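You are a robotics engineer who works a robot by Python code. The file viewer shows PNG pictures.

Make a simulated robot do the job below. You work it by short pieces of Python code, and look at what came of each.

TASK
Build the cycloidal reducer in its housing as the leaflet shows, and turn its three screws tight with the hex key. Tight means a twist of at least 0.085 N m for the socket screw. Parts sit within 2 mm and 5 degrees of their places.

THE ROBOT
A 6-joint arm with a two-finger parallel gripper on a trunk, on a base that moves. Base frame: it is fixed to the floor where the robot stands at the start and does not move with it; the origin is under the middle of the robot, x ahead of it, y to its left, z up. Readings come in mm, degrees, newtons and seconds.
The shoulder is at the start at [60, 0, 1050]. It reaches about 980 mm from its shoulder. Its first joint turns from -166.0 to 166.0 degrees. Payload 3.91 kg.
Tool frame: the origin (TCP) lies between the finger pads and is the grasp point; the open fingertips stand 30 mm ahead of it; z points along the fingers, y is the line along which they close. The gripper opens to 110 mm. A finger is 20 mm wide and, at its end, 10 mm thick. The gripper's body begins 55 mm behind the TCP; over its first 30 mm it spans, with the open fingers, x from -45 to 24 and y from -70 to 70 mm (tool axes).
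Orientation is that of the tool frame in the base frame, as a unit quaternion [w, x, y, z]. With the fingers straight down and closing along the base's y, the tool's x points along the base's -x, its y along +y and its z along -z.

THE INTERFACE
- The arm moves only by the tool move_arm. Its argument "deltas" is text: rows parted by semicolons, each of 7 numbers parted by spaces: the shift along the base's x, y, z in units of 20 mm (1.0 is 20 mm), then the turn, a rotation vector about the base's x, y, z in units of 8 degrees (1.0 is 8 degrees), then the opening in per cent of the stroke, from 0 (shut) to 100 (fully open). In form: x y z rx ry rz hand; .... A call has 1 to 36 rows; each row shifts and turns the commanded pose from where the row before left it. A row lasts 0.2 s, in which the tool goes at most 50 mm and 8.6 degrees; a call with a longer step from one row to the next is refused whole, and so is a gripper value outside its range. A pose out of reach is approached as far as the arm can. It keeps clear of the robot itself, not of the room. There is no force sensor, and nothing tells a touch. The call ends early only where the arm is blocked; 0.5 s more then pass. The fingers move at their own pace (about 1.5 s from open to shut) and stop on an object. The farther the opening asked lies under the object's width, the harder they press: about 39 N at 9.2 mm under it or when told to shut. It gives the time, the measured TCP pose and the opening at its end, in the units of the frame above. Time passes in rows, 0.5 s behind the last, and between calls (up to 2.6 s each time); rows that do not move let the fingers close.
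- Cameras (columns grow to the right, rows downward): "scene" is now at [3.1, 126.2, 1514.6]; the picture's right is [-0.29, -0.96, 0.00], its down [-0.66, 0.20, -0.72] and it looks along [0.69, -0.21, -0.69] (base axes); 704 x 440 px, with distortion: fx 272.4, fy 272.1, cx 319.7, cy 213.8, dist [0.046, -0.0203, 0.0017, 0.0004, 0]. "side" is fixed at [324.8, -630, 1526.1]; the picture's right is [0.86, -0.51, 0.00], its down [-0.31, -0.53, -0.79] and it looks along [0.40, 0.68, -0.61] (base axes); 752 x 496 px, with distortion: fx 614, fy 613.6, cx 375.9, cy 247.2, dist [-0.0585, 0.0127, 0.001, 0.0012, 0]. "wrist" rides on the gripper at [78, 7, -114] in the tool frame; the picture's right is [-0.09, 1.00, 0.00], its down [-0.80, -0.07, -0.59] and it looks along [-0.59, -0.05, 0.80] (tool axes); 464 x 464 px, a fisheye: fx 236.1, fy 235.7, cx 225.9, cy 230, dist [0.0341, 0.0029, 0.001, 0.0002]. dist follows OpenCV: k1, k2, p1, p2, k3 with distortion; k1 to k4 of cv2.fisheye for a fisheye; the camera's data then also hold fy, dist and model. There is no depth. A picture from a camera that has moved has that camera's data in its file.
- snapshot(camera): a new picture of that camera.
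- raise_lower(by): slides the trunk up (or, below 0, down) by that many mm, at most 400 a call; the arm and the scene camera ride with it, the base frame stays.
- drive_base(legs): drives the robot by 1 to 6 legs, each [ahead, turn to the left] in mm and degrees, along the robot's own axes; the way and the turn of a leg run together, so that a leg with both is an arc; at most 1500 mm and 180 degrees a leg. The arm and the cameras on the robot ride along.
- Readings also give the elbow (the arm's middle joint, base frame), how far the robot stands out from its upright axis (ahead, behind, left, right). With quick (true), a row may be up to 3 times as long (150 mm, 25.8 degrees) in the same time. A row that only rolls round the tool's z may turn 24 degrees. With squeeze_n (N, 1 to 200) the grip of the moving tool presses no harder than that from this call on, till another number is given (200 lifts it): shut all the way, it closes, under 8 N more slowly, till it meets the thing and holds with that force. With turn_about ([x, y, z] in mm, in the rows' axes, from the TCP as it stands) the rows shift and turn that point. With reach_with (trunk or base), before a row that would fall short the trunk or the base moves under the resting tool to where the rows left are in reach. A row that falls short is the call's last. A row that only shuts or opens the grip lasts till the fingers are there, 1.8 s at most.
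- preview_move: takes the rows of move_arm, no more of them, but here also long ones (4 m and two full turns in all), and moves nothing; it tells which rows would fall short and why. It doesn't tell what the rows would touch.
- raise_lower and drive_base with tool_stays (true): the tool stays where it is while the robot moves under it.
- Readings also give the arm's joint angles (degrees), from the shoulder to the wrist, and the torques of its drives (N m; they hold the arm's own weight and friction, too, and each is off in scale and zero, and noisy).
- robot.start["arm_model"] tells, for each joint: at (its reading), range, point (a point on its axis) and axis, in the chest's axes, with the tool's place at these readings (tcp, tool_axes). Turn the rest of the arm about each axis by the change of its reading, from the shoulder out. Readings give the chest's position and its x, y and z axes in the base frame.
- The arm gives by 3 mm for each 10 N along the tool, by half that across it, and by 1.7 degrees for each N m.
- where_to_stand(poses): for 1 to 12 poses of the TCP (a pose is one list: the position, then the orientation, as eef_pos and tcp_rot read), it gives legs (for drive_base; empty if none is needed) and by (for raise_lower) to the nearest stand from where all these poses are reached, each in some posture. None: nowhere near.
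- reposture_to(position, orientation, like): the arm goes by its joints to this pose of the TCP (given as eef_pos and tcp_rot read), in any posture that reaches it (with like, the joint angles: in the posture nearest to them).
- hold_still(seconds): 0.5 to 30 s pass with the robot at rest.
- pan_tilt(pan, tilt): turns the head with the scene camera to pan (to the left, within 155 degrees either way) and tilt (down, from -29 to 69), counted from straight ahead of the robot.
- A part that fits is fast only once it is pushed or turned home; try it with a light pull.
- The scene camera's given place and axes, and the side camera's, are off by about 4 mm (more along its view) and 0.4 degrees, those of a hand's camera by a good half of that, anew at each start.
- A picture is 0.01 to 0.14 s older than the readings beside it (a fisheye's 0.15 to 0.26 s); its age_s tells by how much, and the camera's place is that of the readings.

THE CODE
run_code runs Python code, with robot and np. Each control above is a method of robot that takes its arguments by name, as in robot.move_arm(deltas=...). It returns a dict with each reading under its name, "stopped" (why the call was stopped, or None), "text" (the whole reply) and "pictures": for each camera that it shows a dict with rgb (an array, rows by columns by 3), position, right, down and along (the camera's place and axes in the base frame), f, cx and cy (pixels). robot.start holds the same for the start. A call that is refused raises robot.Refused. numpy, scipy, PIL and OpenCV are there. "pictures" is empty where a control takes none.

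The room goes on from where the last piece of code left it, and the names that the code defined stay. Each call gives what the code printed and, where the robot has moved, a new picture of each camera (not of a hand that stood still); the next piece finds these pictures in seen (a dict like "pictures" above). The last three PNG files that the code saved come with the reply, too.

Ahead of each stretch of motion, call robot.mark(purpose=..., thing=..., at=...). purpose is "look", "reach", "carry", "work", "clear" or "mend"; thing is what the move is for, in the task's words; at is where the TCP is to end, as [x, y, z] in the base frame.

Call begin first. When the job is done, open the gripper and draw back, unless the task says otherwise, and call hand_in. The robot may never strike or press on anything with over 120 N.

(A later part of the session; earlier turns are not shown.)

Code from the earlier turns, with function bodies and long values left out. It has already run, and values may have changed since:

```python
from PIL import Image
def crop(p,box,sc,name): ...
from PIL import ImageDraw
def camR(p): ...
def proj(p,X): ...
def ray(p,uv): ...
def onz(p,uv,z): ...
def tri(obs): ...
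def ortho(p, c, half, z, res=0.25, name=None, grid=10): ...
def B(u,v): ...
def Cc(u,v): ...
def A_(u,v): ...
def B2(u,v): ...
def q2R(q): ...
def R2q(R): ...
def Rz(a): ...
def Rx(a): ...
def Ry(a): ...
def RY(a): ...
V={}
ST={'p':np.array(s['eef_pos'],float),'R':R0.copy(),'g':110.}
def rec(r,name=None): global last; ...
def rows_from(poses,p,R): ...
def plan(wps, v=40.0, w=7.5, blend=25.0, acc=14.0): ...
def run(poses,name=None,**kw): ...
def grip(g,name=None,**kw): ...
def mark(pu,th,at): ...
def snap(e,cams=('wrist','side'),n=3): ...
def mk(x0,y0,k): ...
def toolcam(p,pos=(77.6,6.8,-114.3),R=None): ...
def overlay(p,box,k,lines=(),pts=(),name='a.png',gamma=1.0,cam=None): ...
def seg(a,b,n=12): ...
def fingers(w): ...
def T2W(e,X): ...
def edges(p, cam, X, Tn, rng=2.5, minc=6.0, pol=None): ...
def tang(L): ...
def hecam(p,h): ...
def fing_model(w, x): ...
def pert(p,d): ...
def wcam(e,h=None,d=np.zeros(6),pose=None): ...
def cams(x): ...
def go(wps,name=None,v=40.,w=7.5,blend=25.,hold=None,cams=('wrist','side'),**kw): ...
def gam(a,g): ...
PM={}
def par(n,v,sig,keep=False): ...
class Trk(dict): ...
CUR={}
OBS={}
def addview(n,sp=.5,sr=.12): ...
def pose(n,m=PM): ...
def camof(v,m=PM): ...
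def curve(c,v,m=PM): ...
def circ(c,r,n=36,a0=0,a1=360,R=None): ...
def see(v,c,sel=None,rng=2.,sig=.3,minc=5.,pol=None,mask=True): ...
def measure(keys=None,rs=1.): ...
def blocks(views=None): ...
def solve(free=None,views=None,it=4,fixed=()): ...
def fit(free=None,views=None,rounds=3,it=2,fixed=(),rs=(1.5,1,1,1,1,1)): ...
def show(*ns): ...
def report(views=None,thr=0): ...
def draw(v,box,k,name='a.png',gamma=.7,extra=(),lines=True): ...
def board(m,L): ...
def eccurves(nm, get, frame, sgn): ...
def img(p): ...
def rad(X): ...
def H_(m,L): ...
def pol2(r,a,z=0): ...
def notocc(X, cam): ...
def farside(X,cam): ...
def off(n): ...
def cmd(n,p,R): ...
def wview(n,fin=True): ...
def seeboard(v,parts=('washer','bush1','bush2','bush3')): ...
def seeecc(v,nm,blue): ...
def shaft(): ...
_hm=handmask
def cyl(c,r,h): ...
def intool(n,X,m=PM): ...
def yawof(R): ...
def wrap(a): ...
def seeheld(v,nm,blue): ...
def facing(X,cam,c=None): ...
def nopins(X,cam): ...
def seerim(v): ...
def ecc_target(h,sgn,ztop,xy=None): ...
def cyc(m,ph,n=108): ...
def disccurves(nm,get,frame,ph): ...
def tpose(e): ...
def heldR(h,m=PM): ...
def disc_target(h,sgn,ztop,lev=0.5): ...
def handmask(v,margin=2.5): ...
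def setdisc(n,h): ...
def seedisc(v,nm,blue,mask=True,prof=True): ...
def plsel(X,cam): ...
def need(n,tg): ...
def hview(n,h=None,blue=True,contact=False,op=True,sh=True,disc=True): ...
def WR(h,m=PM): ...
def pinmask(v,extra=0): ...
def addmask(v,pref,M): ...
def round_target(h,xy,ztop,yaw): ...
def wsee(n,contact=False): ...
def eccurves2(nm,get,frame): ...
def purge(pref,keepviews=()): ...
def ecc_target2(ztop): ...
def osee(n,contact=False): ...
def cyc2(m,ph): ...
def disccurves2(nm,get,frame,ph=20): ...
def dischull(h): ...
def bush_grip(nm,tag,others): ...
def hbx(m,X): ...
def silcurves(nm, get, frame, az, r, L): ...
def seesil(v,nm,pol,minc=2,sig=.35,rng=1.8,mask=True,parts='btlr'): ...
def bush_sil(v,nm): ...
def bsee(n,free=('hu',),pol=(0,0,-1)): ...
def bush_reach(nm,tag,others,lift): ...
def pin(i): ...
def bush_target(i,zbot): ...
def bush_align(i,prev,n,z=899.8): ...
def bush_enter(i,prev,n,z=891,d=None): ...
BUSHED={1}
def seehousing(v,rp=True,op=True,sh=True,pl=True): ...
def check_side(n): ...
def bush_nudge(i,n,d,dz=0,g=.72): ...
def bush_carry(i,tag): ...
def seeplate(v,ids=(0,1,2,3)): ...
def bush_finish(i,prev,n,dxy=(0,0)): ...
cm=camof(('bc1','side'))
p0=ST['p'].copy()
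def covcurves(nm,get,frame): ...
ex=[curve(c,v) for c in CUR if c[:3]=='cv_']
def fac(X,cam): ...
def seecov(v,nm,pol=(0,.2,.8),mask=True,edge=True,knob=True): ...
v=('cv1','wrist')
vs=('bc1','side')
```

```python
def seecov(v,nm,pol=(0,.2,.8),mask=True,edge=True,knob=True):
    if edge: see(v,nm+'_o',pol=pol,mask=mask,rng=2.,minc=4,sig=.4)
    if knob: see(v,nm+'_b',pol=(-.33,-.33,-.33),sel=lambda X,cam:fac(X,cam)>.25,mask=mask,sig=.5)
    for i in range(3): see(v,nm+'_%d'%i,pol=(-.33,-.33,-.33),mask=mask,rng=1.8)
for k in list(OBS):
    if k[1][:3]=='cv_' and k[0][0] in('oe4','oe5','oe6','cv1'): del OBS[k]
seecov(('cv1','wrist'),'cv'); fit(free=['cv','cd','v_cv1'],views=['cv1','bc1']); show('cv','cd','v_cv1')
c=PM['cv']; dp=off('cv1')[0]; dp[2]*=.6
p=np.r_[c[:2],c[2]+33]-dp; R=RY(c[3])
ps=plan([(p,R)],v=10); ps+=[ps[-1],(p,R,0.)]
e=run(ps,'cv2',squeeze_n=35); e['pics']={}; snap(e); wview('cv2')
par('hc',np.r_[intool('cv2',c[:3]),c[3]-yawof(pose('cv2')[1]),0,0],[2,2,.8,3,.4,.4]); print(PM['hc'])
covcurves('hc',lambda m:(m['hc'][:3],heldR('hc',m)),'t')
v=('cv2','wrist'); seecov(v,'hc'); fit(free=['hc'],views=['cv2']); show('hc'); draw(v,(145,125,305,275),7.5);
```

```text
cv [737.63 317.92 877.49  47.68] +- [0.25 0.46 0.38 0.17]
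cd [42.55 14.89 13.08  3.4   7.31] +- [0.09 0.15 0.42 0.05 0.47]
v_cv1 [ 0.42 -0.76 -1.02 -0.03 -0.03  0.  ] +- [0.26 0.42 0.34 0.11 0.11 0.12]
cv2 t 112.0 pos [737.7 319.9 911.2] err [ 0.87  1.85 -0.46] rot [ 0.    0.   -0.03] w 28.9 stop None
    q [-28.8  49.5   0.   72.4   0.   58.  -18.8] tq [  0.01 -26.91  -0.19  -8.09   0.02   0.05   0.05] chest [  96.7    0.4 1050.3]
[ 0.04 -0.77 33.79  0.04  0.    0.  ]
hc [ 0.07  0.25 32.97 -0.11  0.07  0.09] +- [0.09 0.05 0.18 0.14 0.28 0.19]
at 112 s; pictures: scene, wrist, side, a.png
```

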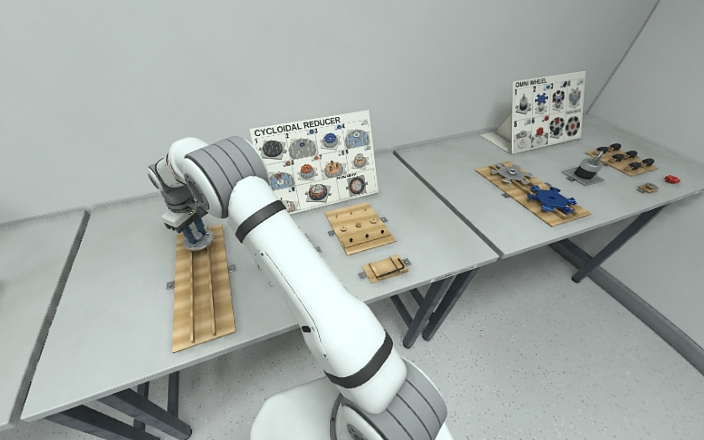

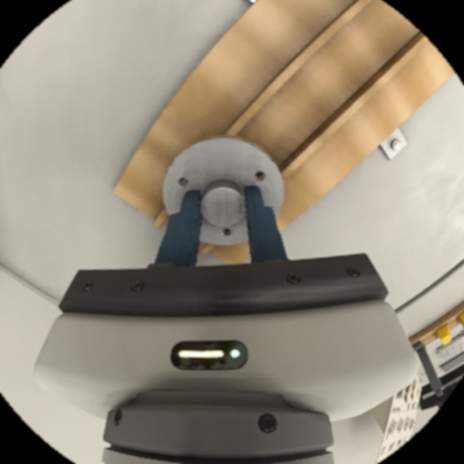

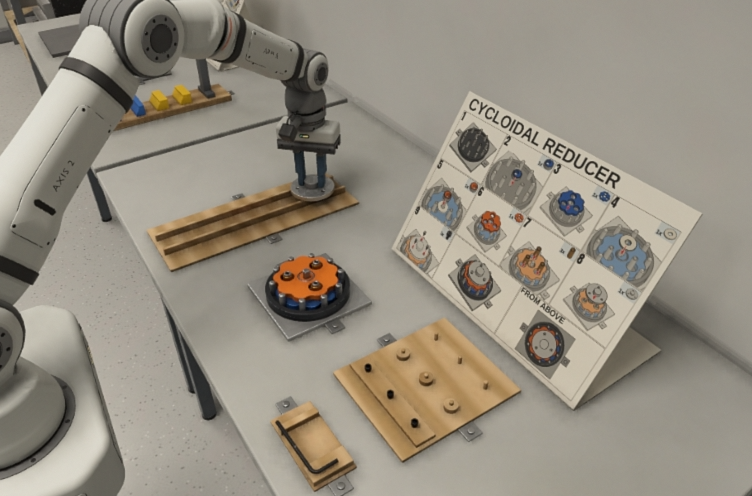

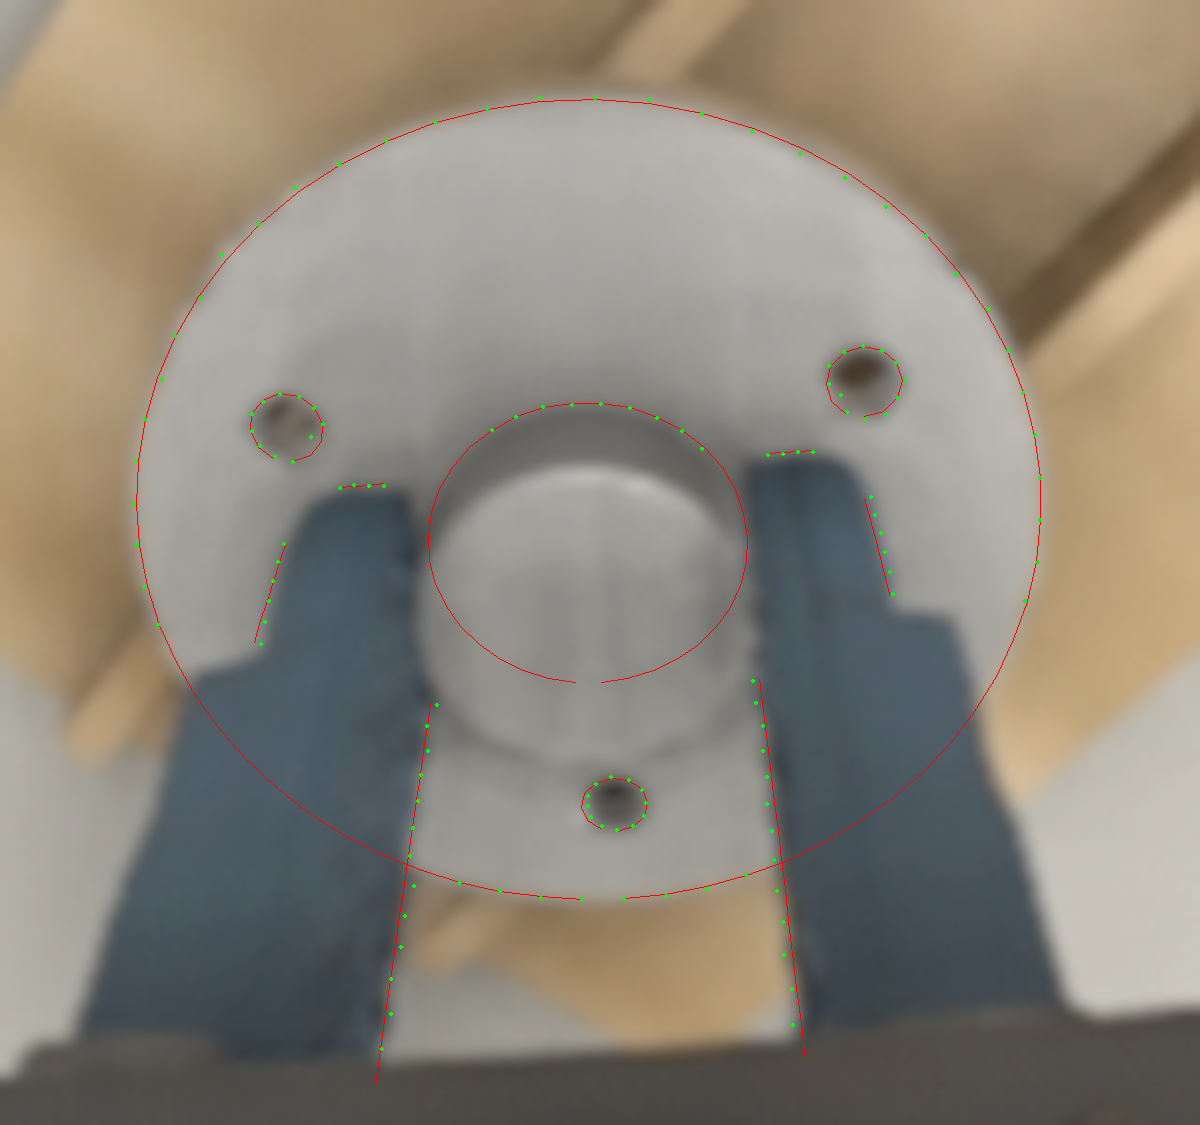

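```python
def cov_target(ztop):
    R=RY(PM['hs'][3]+120-PM['hc'][3]); return np.r_[shaft(),ztop]-R@PM['hc'][:3],R
p,R=cov_target(914.5); p=p-[.4,.8,0]
mark('carry','cover',(*p[:2],938))
p0=ST['p'].copy()
e=go([(p0+[0,0,25],None,None,14),(p0+[-15,-28,58],RY(46)),(p+[8,16,22],R),(p,R,None,10)],'cv3',blend=28)
def csee(n,contact=False,inhand=True):
    V[n]['held']=[cyl(PM['hc'][:3],43,8)]; v=hview(n,contact=contact,op=False,sh=False)
    if inhand:
        seecov(v,'hc',pol=(0,.2,.8),mask=False); fm=_hm(v,2.); addmask(v,'hc',fm); fit(free=['hc'],views=[n]); show('hc')
    tp,tR=pose(n); c=tp+tR@PM['hc'][:3]; print('cover rel',(c-PM['hs'][:3]),'yaw err',wrap(yawof(tR)+PM['hc'][3]-PM['hs'][3]-120)); return v
v=csee('cv3'); draw(v,(105,65,345,275),5.5);
```

```text
cv3 t 114.9 pos [603.7  62.8 949.8] err [-0.54  0.95  2.33] rot [ 0.17 -0.19 -0.04] w 28.9 stop None
    q [ -7.9  21.2   0.  117.9   0.1  40.7 -24.9] tq [ -0.43 -17.09  -0.25  -6.91  -0.06   0.12   0.08] chest [  96.6    0.3 1050.3]
v_cv3 [ 0.02  0.67  0.52  0.16  0.12 -0.05] +- [0.14 0.15 0.18 0.09 0.1  0.06]
off [-0.15  0.42  1.74] [ 0.26 -0.08 -0.1 ]
hc [ 0.17  0.24 32.69  0.27  0.2   0.17] +- [0.09 0.05 0.18 0.14 0.28 0.22]
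cover rel [-0.59 -0.3  18.41] yaw err 0.27497752139149156
at 115 s; pictures: scene, wrist, side, a.png
```

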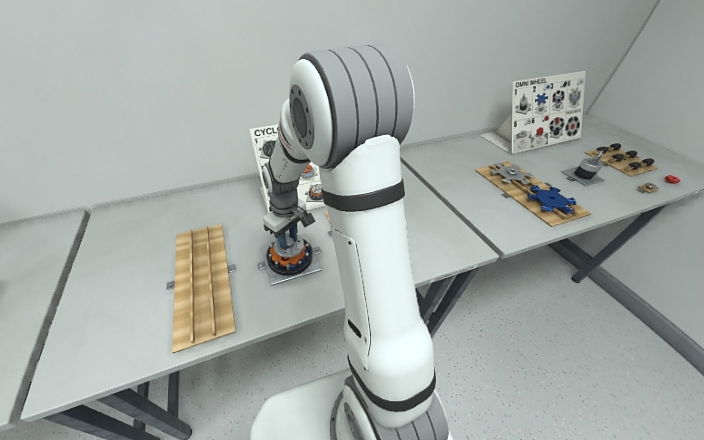

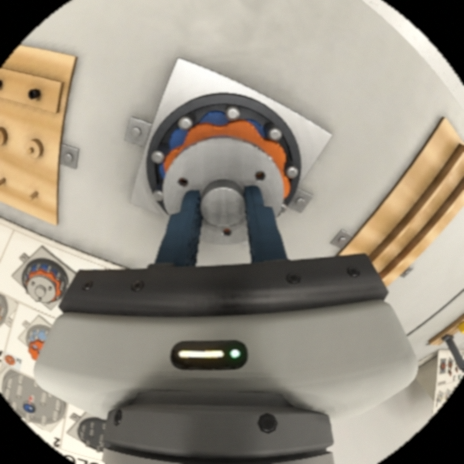

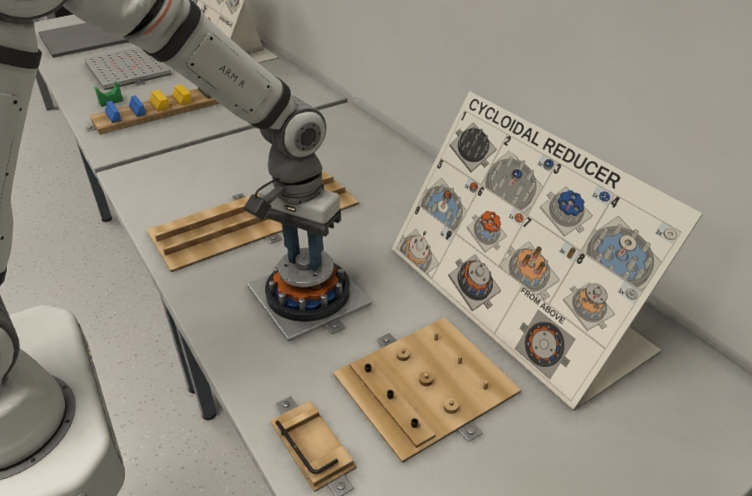

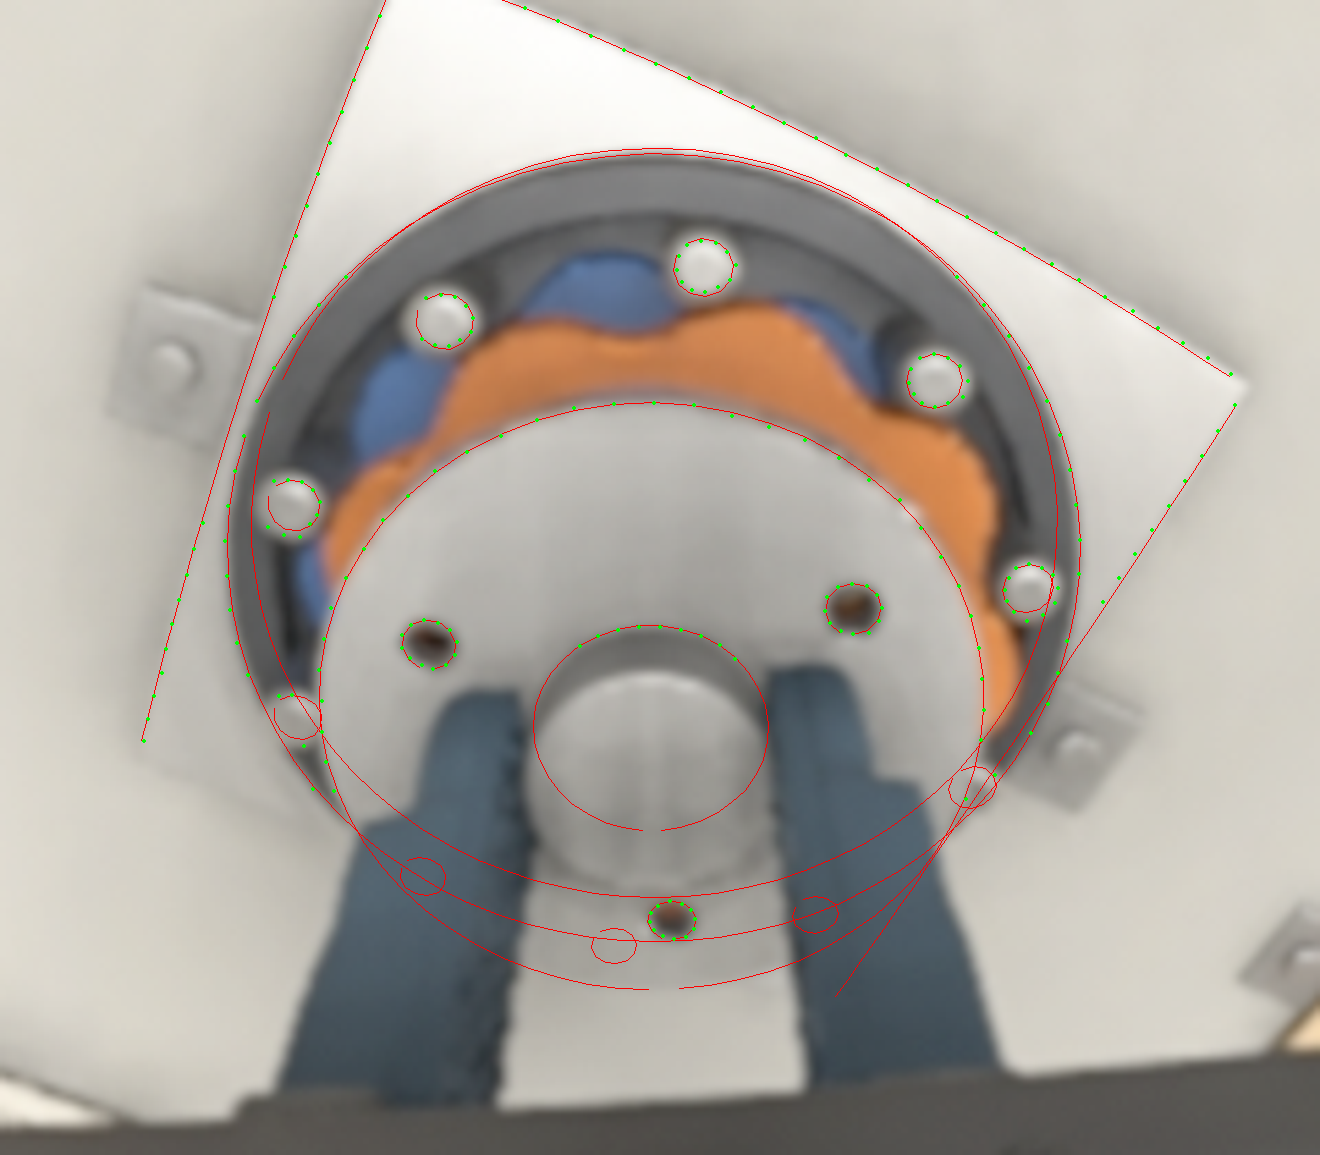

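```python
import inspect
from PIL import Image
Image.fromarray(V['cv3']['pics']['wrist']['rgb']).resize((928,928),Image.LANCZOS).save('w.png')
Image.fromarray(V['cv3']['pics']['side']['rgb']).resize((1504,992),Image.LANCZOS).save('s.png')
print(cov_target(906.1)); print(pose('cv3'), V['cv3']['cp'])
```

```text
(array([604.72,  62.71, 938.79]), array([[-0.84, -0.54,  0.  ],
       [-0.54,  0.84,  0.  ],
       [ 0.  ,  0.  , -1.  ]]))
(array([604.08,  62.26, 949.21]), array([[-0.84, -0.54,  0.  ],
       [-0.54,  0.84,  0.  ],
       [-0.  ,  0.  , -1.  ]])) [604.24  61.85 947.47]
at 115 s; pictures: w.png, s.png
```

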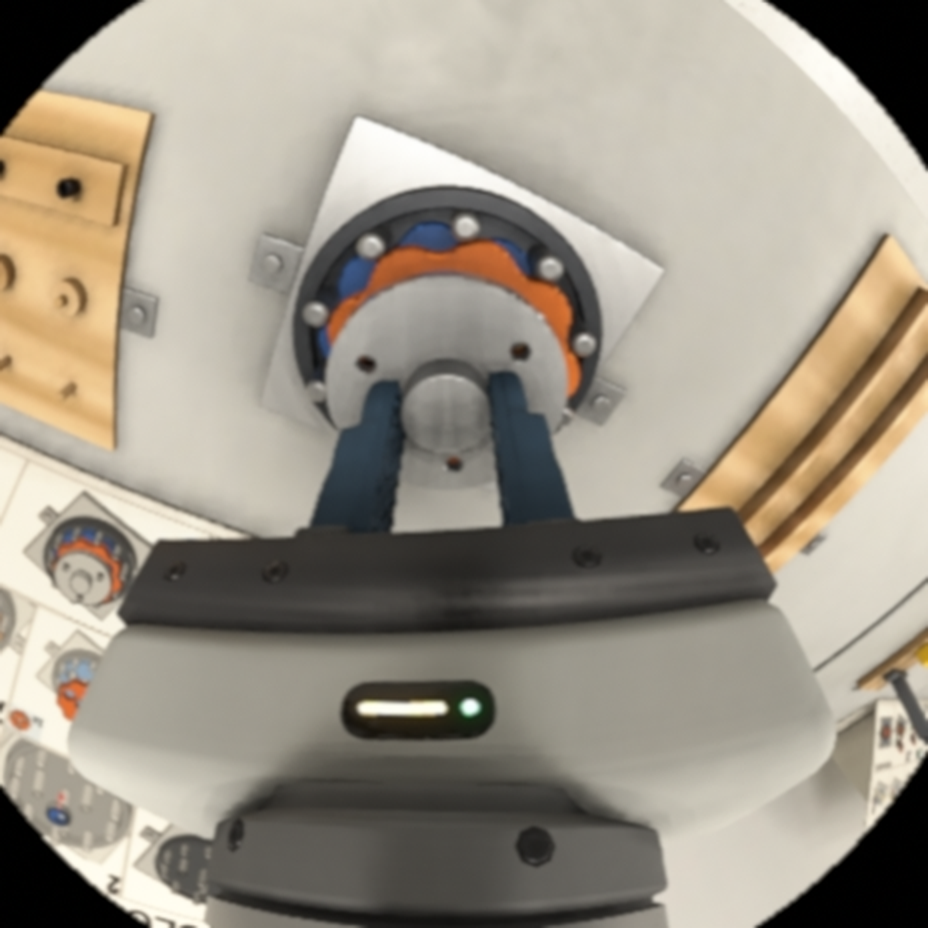

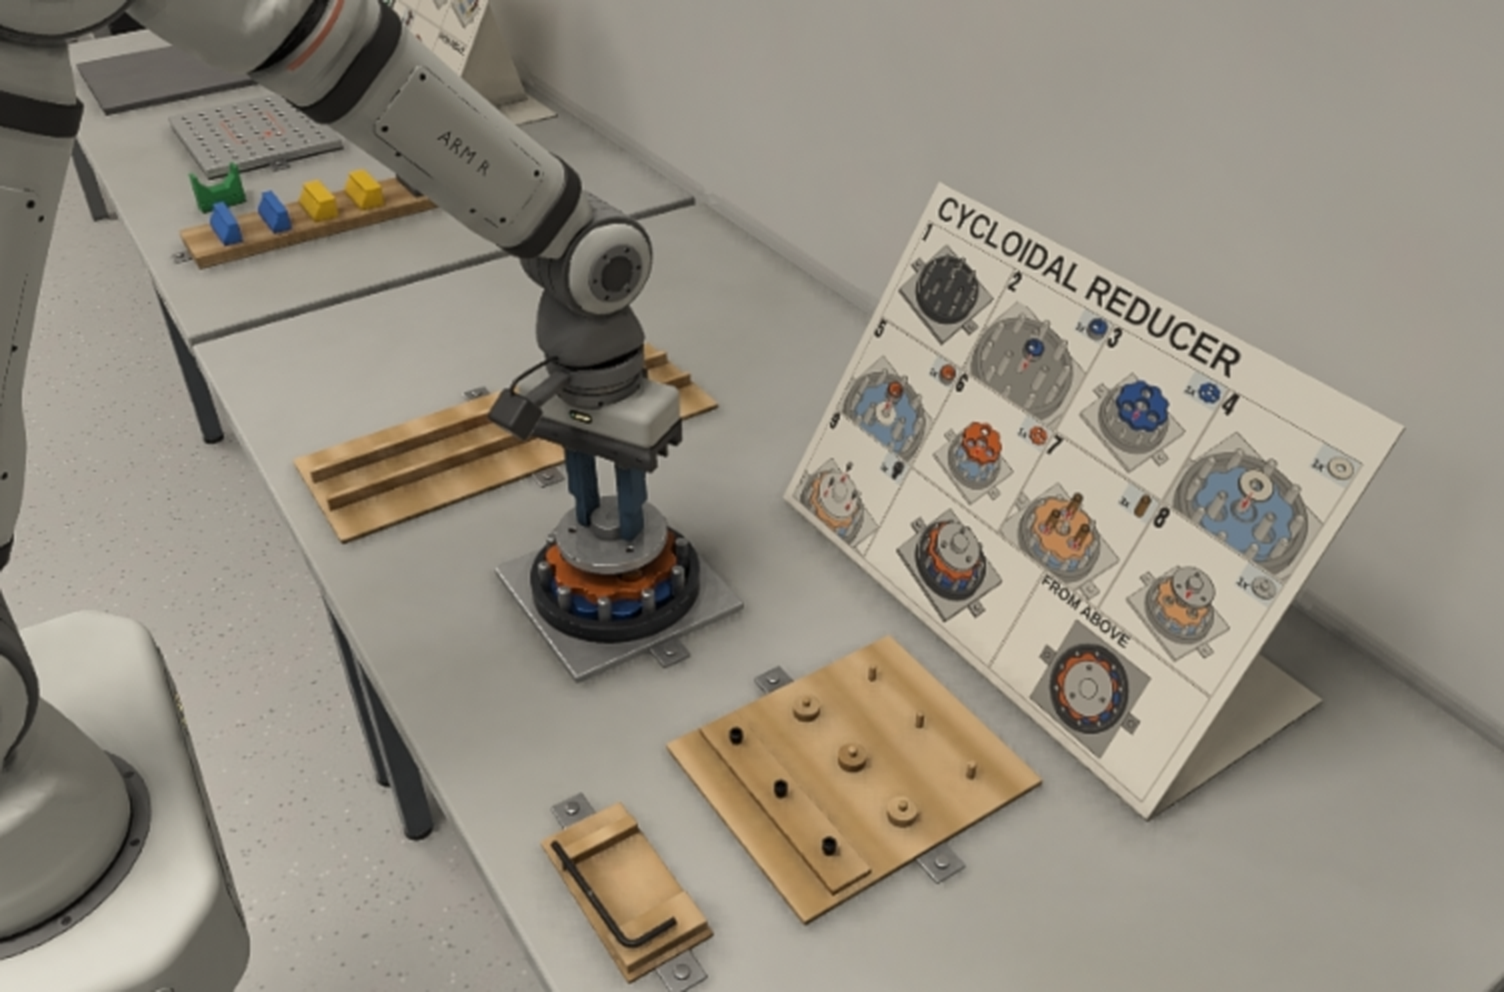

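```python
Rc=Rz(-0.2)@ST['R']
mark('carry','cover',[604.7,62.1,937])
e=go([((604.68,62.12,944.5),Rc,None,3),((604.68,62.12,939.0),Rc,None,2)],'cv4',blend=0)
v=csee('cv4',contact=False)
draw(v,(130,70,330,270),4.5)
```

```text
cv4 t 116.2 pos [604.5  62.8 939. ] err [-0.18  0.68  0.  ] rot [ 0.06 -0.22  0.05] w 28.9 stop None
    q [ -7.9  22.2   0.  118.1   0.1  39.4 -24.8] tq [ -0.47 -16.23  -0.27  -6.81  -0.1   -0.18   0.03] chest [  96.5    0.3 1050.4]
v_cv4 [0.24 0.02 0.94 0.1  0.14 0.03] +- [0.13 0.13 0.17 0.09 0.1  0.06]
off [0.37 0.13 1.28] [ 0.18 -0.07  0.08]
hc [ 0.18  0.23 32.84  0.07  0.17  0.23] +- [0.08 0.05 0.18 0.14 0.28 0.22]
cover rel [ 0.37 -0.37  9.33] yaw err 0.055178837812718484
at 116 s; pictures: scene, wrist, side, a.png
```

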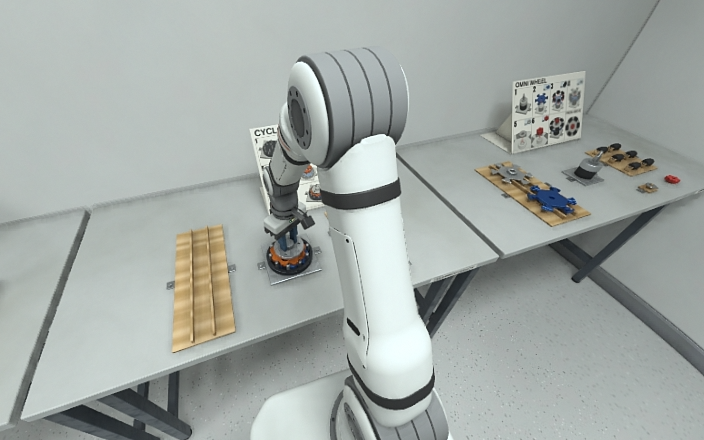

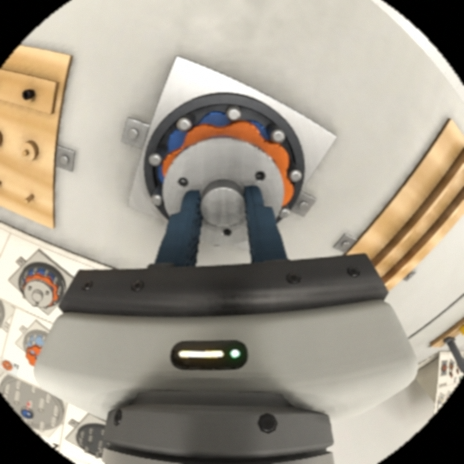

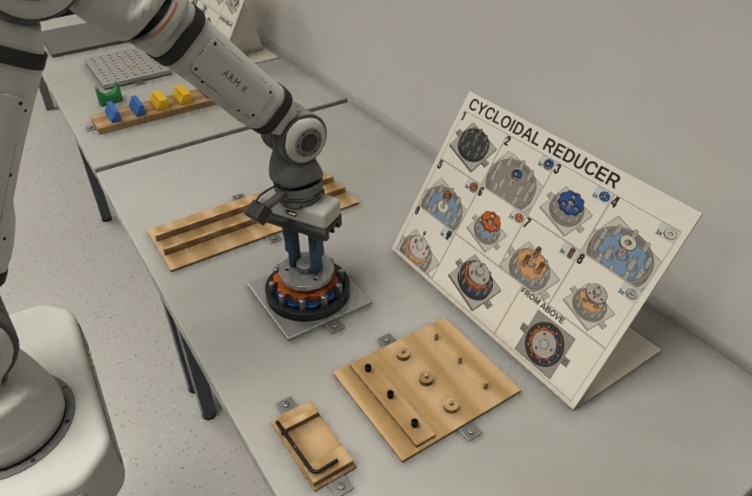

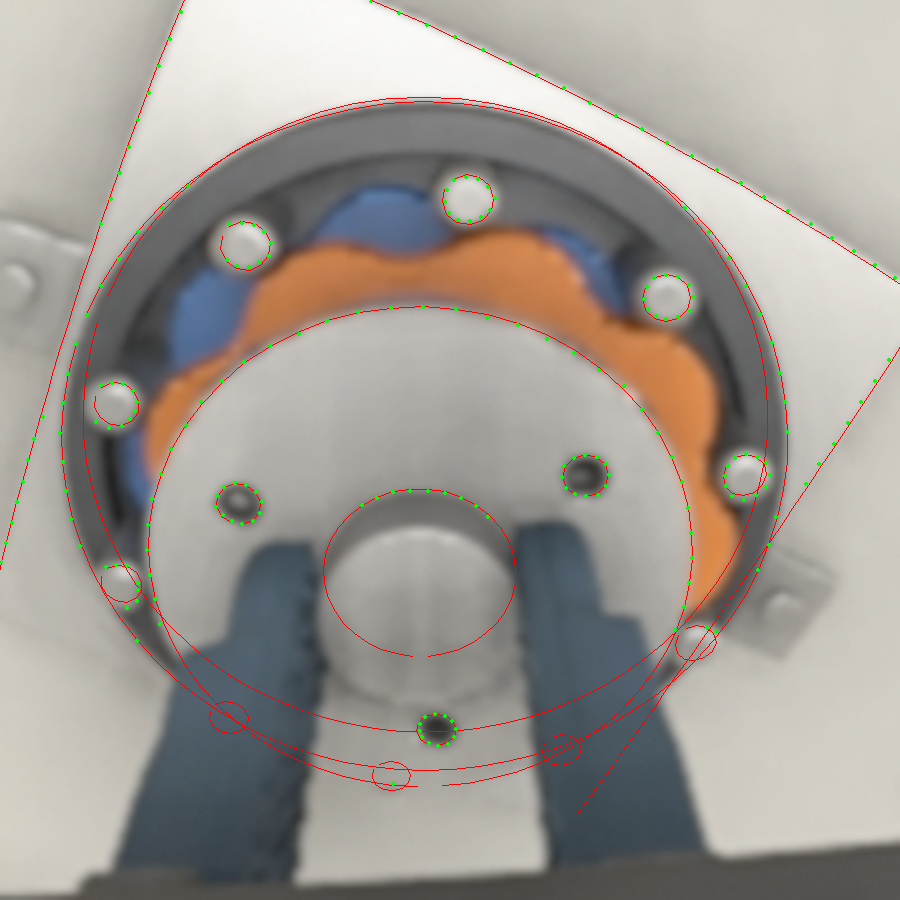

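```python
e=go([((604.55,62.25,933.0),Rc,None,1.5)],'cv5',blend=0)
v=csee('cv5',contact=True)
draw(v,(130,70,330,270),4.5)
```

```text
cv5 t 117.7 pos [604.2  63.6 937.5] err [-0.35  1.35  4.5 ] rot [ 0.21 -0.3   0.05] w 28.9 stop None
    q [ -8.   22.5   0.  118.1   0.2  39.1 -24.8] tq [  0.1  -12.45  -0.27  -4.16  -0.11  -0.28   0.06] chest [  96.7    0.4 1049.7]
v_cv5 [ 0.03 -0.32  0.42  0.09  0.12  0.06] +- [0.13 0.13 0.17 0.09 0.1  0.06]
off [0.1  0.01 5.74] [ 0.28 -0.22  0.07]
hc [ 0.19  0.24 32.78  0.12  0.06  0.42] +- [0.08 0.05 0.17 0.14 0.27 0.21]
cover rel [ 0.04 -0.3   7.85] yaw err 0.09471203235736425
at 118 s; pictures: scene, wrist, side, a.png
```

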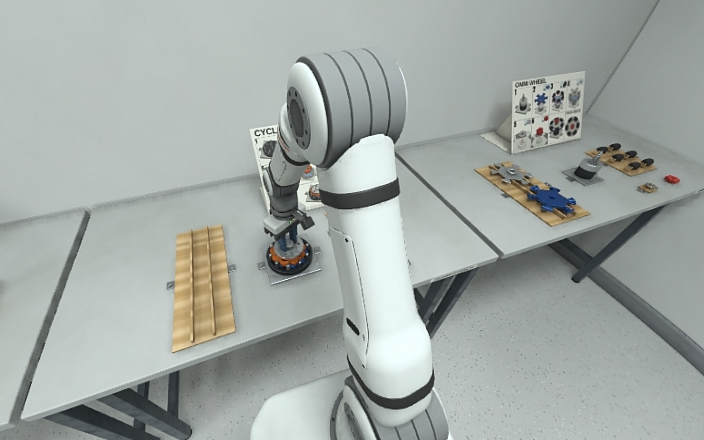

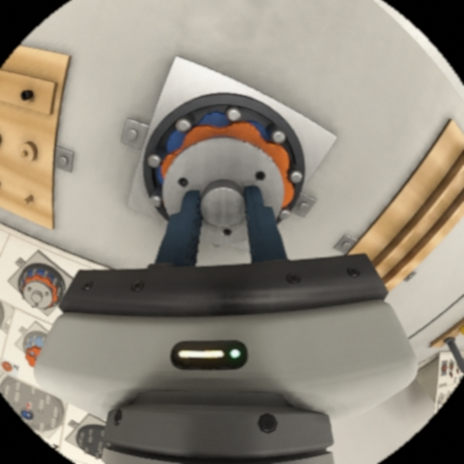

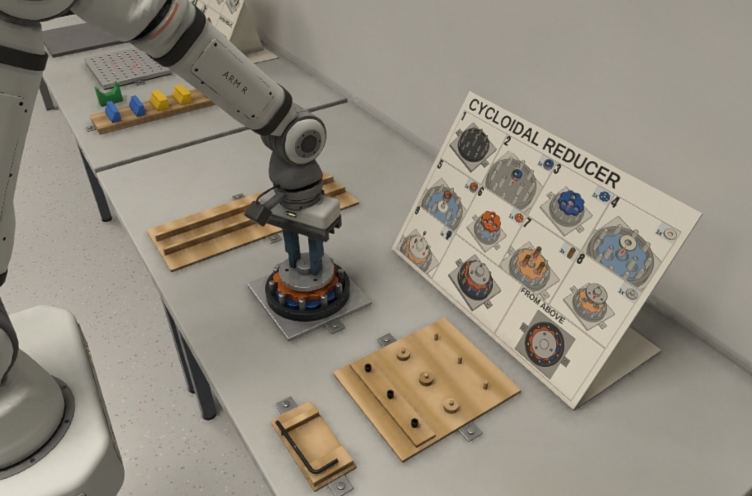

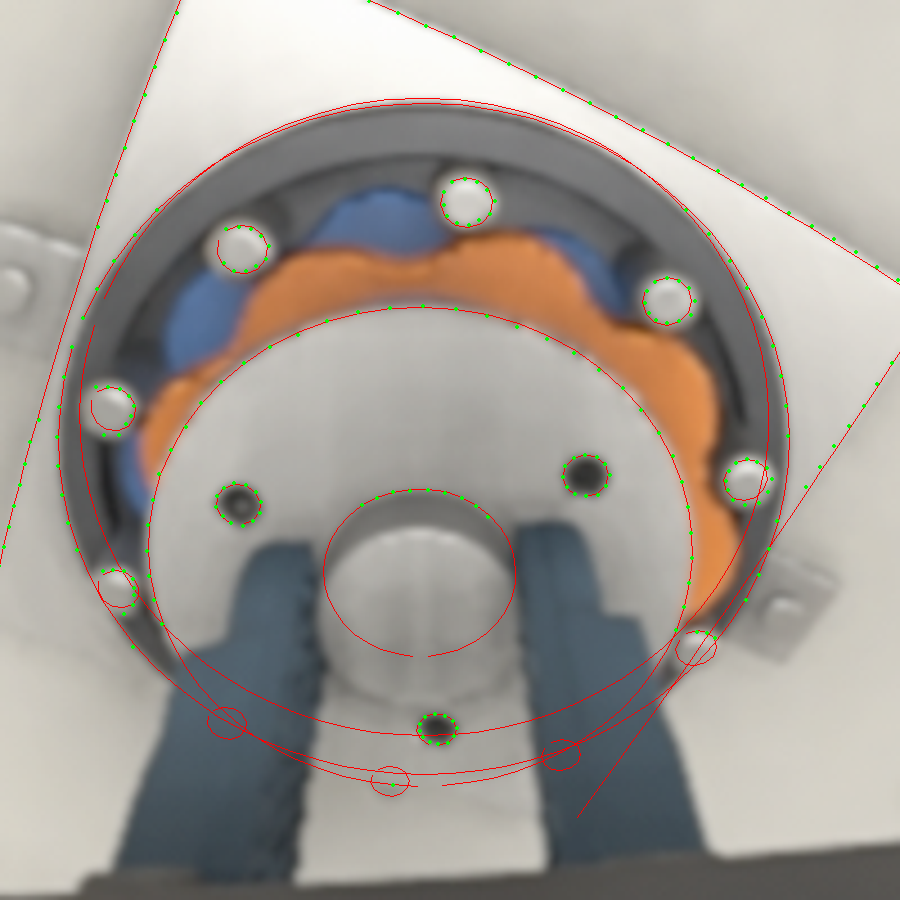

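```python
S0=[np.array(p) for p in [(603.5,-133,869.5),(606,-188,869.5),(608.6,-243,869.5)]]
def tile(items,half=14,k=8,name='a.png',gamma=.55,ncol=7):
    ims=[]
    for (v,X,extra) in items:
        cam=camof(v); uv=proj(cam,np.atleast_2d(X))[0]; x,y=int(round(uv[0])),int(round(uv[1]))
        im=overlay(V[v[0]]['pics'][v[1]],(x-half,y-half,x+half,y+half),k,list(extra),(),None,gamma,cam)
        ImageDraw.Draw(im).text((2,2),'%s %d'%(v[0],np.linalg.norm(cam['position']-X)),fill='blue'); ims.append(im)
    w=ims[0].width; nr=(len(ims)+ncol-1)//ncol; out=Image.new('RGB',(w*min(ncol,len(ims)),w*nr))
    for i,im in enumerate(ims): out.paste(im,((i%ncol)*w,(i//ncol)*w))
    out.save(name)
cands=[]
for n in V:
    if 'v_'+n in PM and 'wrist' in V[n]['pics']:
        cam=camof((n,'wrist'))
        for i,s in enumerate(S0):
            uv=proj(cam,s[None])[0]; d=np.linalg.norm(cam['position']-s)
            if 20<uv[0]<444 and 20<uv[1]<250: cands.append((d,n,i))
cands.sort(); print([(round(d),n,i) for d,n,i in cands[:40]])
tile([((n,'wrist'),S0[i]-[0,0,4],[]) for d,n,i in cands[:24]],half=16,k=7,ncol=6)
```

```text
[(146, 'wa2', 2), (149, 'be2', 1), (149, 'be3', 1), (149, 'be2', 2), (149, 'be3', 2), (154, 'ba2', 2), (162, 'ba2', 1), (165, 'wa2', 1), (165, 'wa1', 2), (167, 'be2', 0), (167, 'be3', 0), (172, 'oe2', 2), (172, 'oe3', 2), (174, 'ba1', 2), (182, 'ba1', 1), (182, 'wa1', 1), (186, 'bb2', 2), (187, 'ba2', 0), (191, 'oe1', 2), (193, 'oe2', 1), (193, 'oe3', 1), (197, 'be1', 1), (197, 'be1', 2), (199, 'bb1', 2), (205, 'bc2', 2), (205, 'ba1', 0), (208, 'oe1', 1), (211, 'be1', 0), (212, 'wa1', 0), (215, 'bb2', 1), (217, 'bc1', 2), (227, 'bb1', 1), (229, 'bc2', 1), (238, 'oe1', 0), (240, 'bc1', 1), (252, 'cv5', 0), (253, 'cv4', 0), (258, 'in1b', 0), (260, 'cv3', 0), (268, 'in1b',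 1)]
at 118 s; pictures: a.png
```

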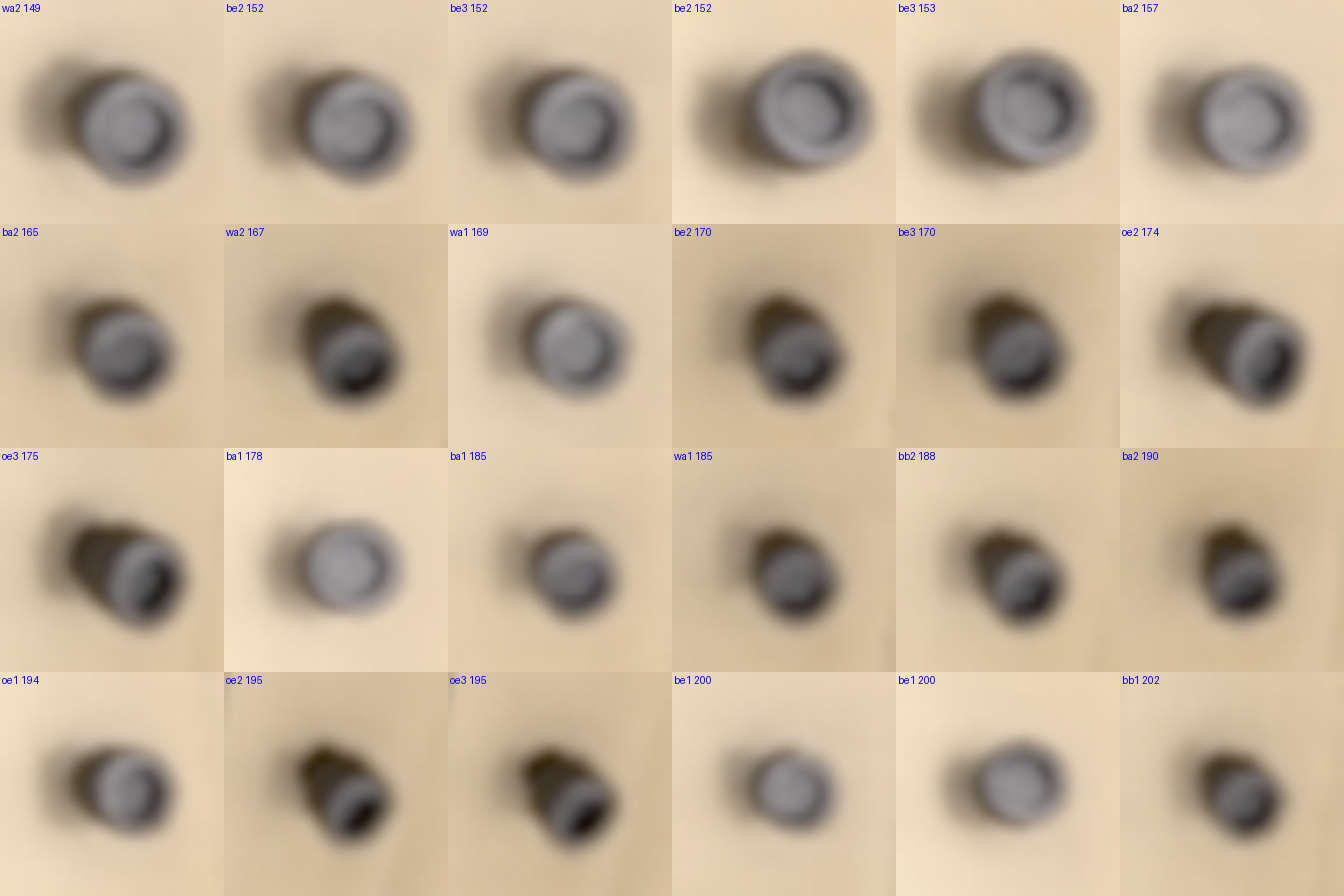

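```python
par('sm',[5,6,3,8.],[.5,1,.3,4])   # head r, head h, shank r, free shank length
for i in range(3): par('sc%d'%i,S0[i],[3,3,4])
def scurves(key,get,frame,az,el,Lsh=None):
    # az: azimuth of the camera seen from the screw, in the screw's own axes (z up, origin top of head)
    def wr_(f):
        if frame=='w': return lambda m:(lambda c,R:f(m)@R.T+c)(*get(m))
        return lambda m,e:(lambda c,R:f(m)@R.T+c)(*get(m))
    CUR[key+'_t']=(wr_(lambda m:circ((0,0,-.3),m['sm'][0],16,az+98,az+262)),frame)
    CUR[key+'_l']=(wr_(lambda m:seg(pol2(m['sm'][0],az+88,-m['sm'][1]*.9),pol2(m['sm'][0],az+88,-m['sm'][1]*.15),5)),frame)
    CUR[key+'_r']=(wr_(lambda m:seg(pol2(m['sm'][0],az-88,-m['sm'][1]*.15),pol2(m['sm'][0],az-88,-m['sm'][1]*.9),5)),frame)
    CUR[key+'_b']=(wr_(lambda m:circ((0,0,-m['sm'][1]),m['sm'][0],14,az-75,az+75)),frame)
    L=Lsh or (lambda m:m['sm'][3])
    CUR[key+'_s']=(wr_(lambda m:circ((0,0,-m['sm'][1]-L(m)),m['sm'][2],8,az-60,az+60)),frame)
def seescrew(v,nm,parts='tlr',pol=(-.5,-.4,-.1),mask=True):
    cam=camof(v); d=cam['position']-PM[nm][:3]; az=np.degrees(np.arctan2(d[1],d[0])); el=np.degrees(np.arctan2(d[2],np.hypot(*d[:2])))
    key=nm+v[0]+v[1]; scurves(key,lambda m:(m[nm][:3],np.eye(3)),'w',az,el)
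    for c in parts: see(v,key+'_'+c,pol=pol,minc=5,sig=.35,rng=2.,mask=mask)
    return el
used=[]
for d,n,i in cands:
    if d<262 and n not in('be3','oe3','cv4','cv3'):
        el=seescrew((n,'wrist'),'sc%d'%i); used.append(((n,'wrist'),i,el))
for i in range(3): used.append((('cv5','side'),i,seescrew(('cv5','side'),'sc%d'%i)))
vs=list({u[0][0] for u in used})
def fitonly(prefs,free,rounds=4,rs=(1.8,1.3,1,1,1,1),views=None):
    global OBS
    allo=dict(OBS); keep={k:o for k,o in allo.items() if k[1].startswith(tuple(prefs)) and (views is None or k[0][0] in views)}
    OBS.clear(); OBS.update(keep)
    try: fit(free=free,views=list({k[0][0] for k in keep}),rounds=rounds,rs=rs)
    finally: OBS.clear(); OBS.update(allo)
fitonly(['sc'],['sc0','sc1','sc2','sm']); show('sc0','sc1','sc2','sm')
def scr3(c,L=8,R=None):
    r,h,rs_=PM['sm'][:3]; R=np.eye(3) if R is None else R
    f=lambda z,r:(lambda X:np.vstack([X,X[:1]]))(circ((0,0,z),r))@R.T+c
    return [(f(0,r),'red'),(f(-h,r),'blue'),(f(-h-L,rs_),'lime')]
used.sort(key=lambda u:u[2])
tile([(v,PM['sc%d'%i]-[0,0,4],scr3(PM['sc%d'%i],4)) for v,i,el in used[:24]],half=14,k=8,ncol=6)
print([(v[0],i,round(el)) for v,i,el in used[:24]])
```

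```text
sc0 [ 603.34 -132.78  870.57] +- [0.04 0.05 0.08]
sc1 [ 605.89 -187.75  870.68] +- [0.04 0.04 0.09]
sc2 [ 608.45 -242.65  870.99] +- [0.03 0.02 0.07]
sm [4.86 6.   3.   8.  ] +- [0.01 1.   0.3  4.  ]
[('bc2', 1, 40), ('oe2', 1, 43), ('bc1', 1, 44), ('oe1', 0, 44), ('bb2', 1, 44), ('cv5', 0, 46), ('bc2', 2, 47), ('bb1', 1, 47), ('wa1', 0, 47), ('cv5', 0, 49), ('oe2', 2, 49), ('bc1', 2, 50), ('cv5', 1, 51), ('ba2', 0, 52), ('oe1', 1, 52), ('bb2', 2, 53), ('cv5', 2, 54), ('wa2', 1, 55), ('ba1', 0, 55), ('be2', 0, 55), ('bb1', 2, 56), ('wa1', 1, 58), ('oe1', 2, 60), ('be1', 0, 63)]
at 118 s; pictures: a.png
```

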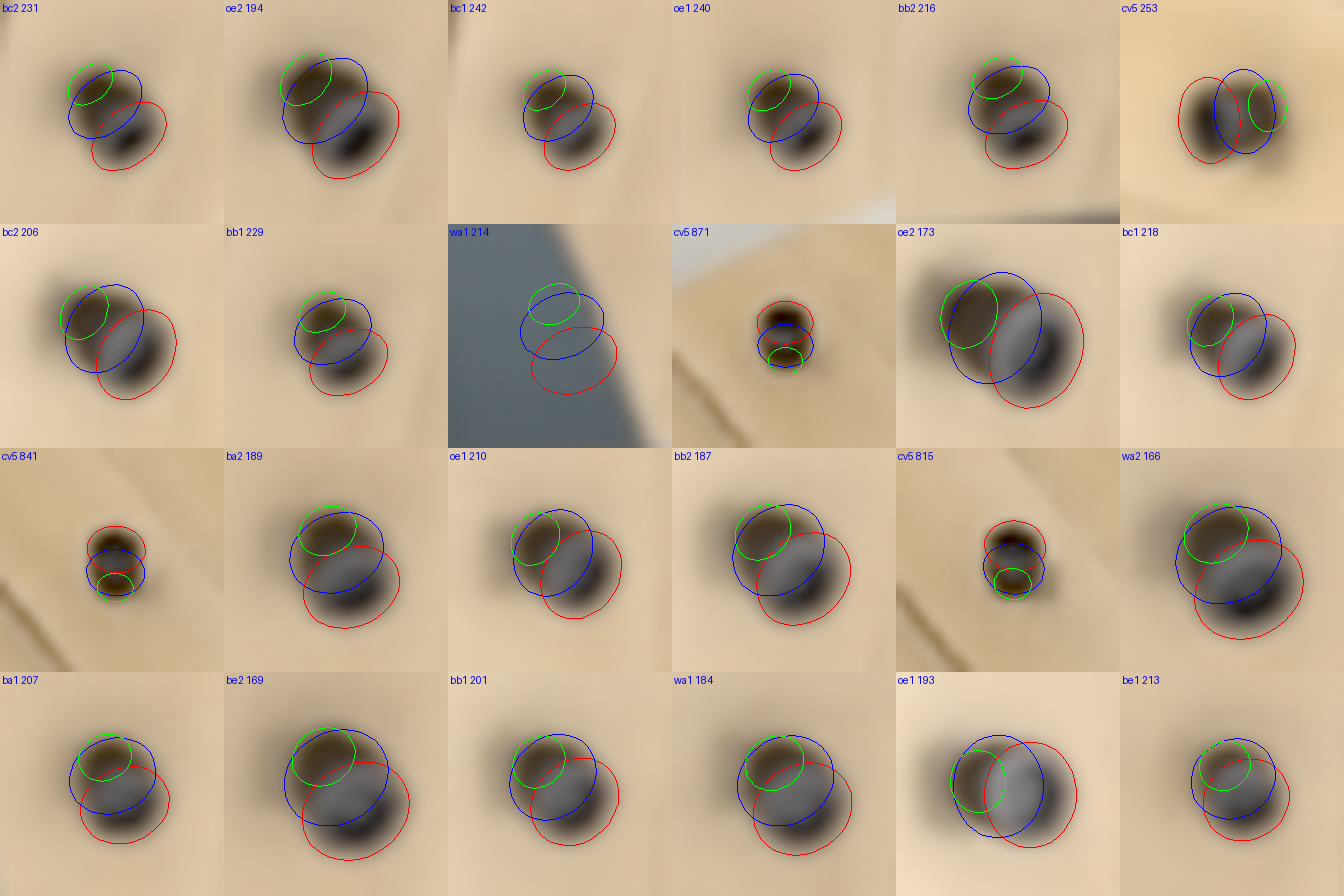

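```python
for n in ['be1','be2','wa1','wa2','oe1','oe2','ba1','ba2','bb1','bb2','bc1','bc2']: print(n,V[n]['cp'],round(yawof(V[n]['cR'])),*off(n))
mark('clear','cover',[604.5,62.2,965])
run([(np.array([604.55,62.25,935.5]),Rc,0),(np.array([604.55,62.25,936.8]),Rc,0)])
grip(42)
YS=[PM['hs'][3]+120, PM['hs'][3]+60, PM['hs'][3]]   # tool yaws for pins 1, 2, 0
R=RY(YS[0]); s=PM['sc0'][:3]
mark('reach','screw',[s[0],s[1],895.5])
e=go([((604.5,62.2,968),None,42,20),((s[0],s[1]+25,955),R,24,40),((s[0]-.2,s[1]-.3,910),R,24,25)],'sa1',blend=18)
```

```text
be1 [ 664. -133.  945.] 93 [0.04 0.44 0.22] [-0.07 -0.05  0.02]
be2 [ 663.22 -132.91  894.43] 92 [0.22 0.53 0.29] [-0.11 -0.08  0.26]
wa1 [ 666.25 -187.73  912.  ] 93 [0.39 0.6  0.34] [0.15 0.11 0.09]
wa2 [ 665.62 -188.29  892.19] 93 [-0.11  1.46 -0.52] [0.28 0.18 0.18]
oe1 [ 724.77 -200.34  922.  ] 78 [-0.03  0.63  0.07] [0.31 0.09 0.16]
oe2 [ 723.57 -202.35  887.53] 90 [-0.4   0.86 -0.18] [ 0.06  0.18 -0.14]
ba1 [ 659.77 -158.96  924.  ] 93 [-0.46  0.42  2.02] [ 0.23 -0.13  0.28]
ba2 [ 660.69 -159.06  903.52] 92 [0.11 0.65 0.05] [ 0.09 -0.11 -0.01]
bb1 [ 697.2  -238.58  924.  ] 93 [-0.1  -0.17 -1.27] [ 0.11  0.14 -0.33]
bb2 [ 697.44 -237.98  906.67] 93 [ 0.28  0.49 -0.6 ] [ 0.11  0.03 -0.22]
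bc1 [ 738.24 -228.82  924.  ] 93 [-0.74 -0.29 -0.96] [ 0.01 -0.03 -0.11]
bc2 [ 739.2  -228.11  906.37] 93 [ 0.04  0.88 -0.29] [ 0.07 -0.08  0.16]
None t 118.3 pos [604.2  63.6 937.5] err [-0.35  1.35  0.7 ] rot [ 0.1  -0.33 -0.06] w 28.9 stop None
    q [ -8.   22.4   0.  118.2   0.1  39.1 -24.7] tq [  0.12 -16.83  -0.25  -6.31   0.12  -0.02  -0.04] chest [  96.6   -0.2 1050.9]
None t 119.1 pos [604.4  63.6 937.4] err [-0.15  1.35  0.6 ] rot [ 0.17 -0.19 -0.06] w 42.1 stop None
    q [ -8.   22.4   0.  118.2   0.2  39.1 -24.8] tq [  0.03 -16.13  -0.19  -6.23  -0.01   0.05   0.03] chest [  96.8   -0.2 1051. ]
sa1 t 121.4 pos [ 602.8 -132.6  911.5] err [-0.34  0.48  1.5 ] rot [ 0.19  0.17 -0.04] w 23.9 stop None
    q [ 16.7  26.9   0.  116.4   0.4  37.  -49.7] tq [ -0.39 -18.03  -0.25  -5.44  -0.09  -0.07   0.06] chest [  96.7   -0.2 1051.1]
at 121 s; pictures: scene, wrist, side
```

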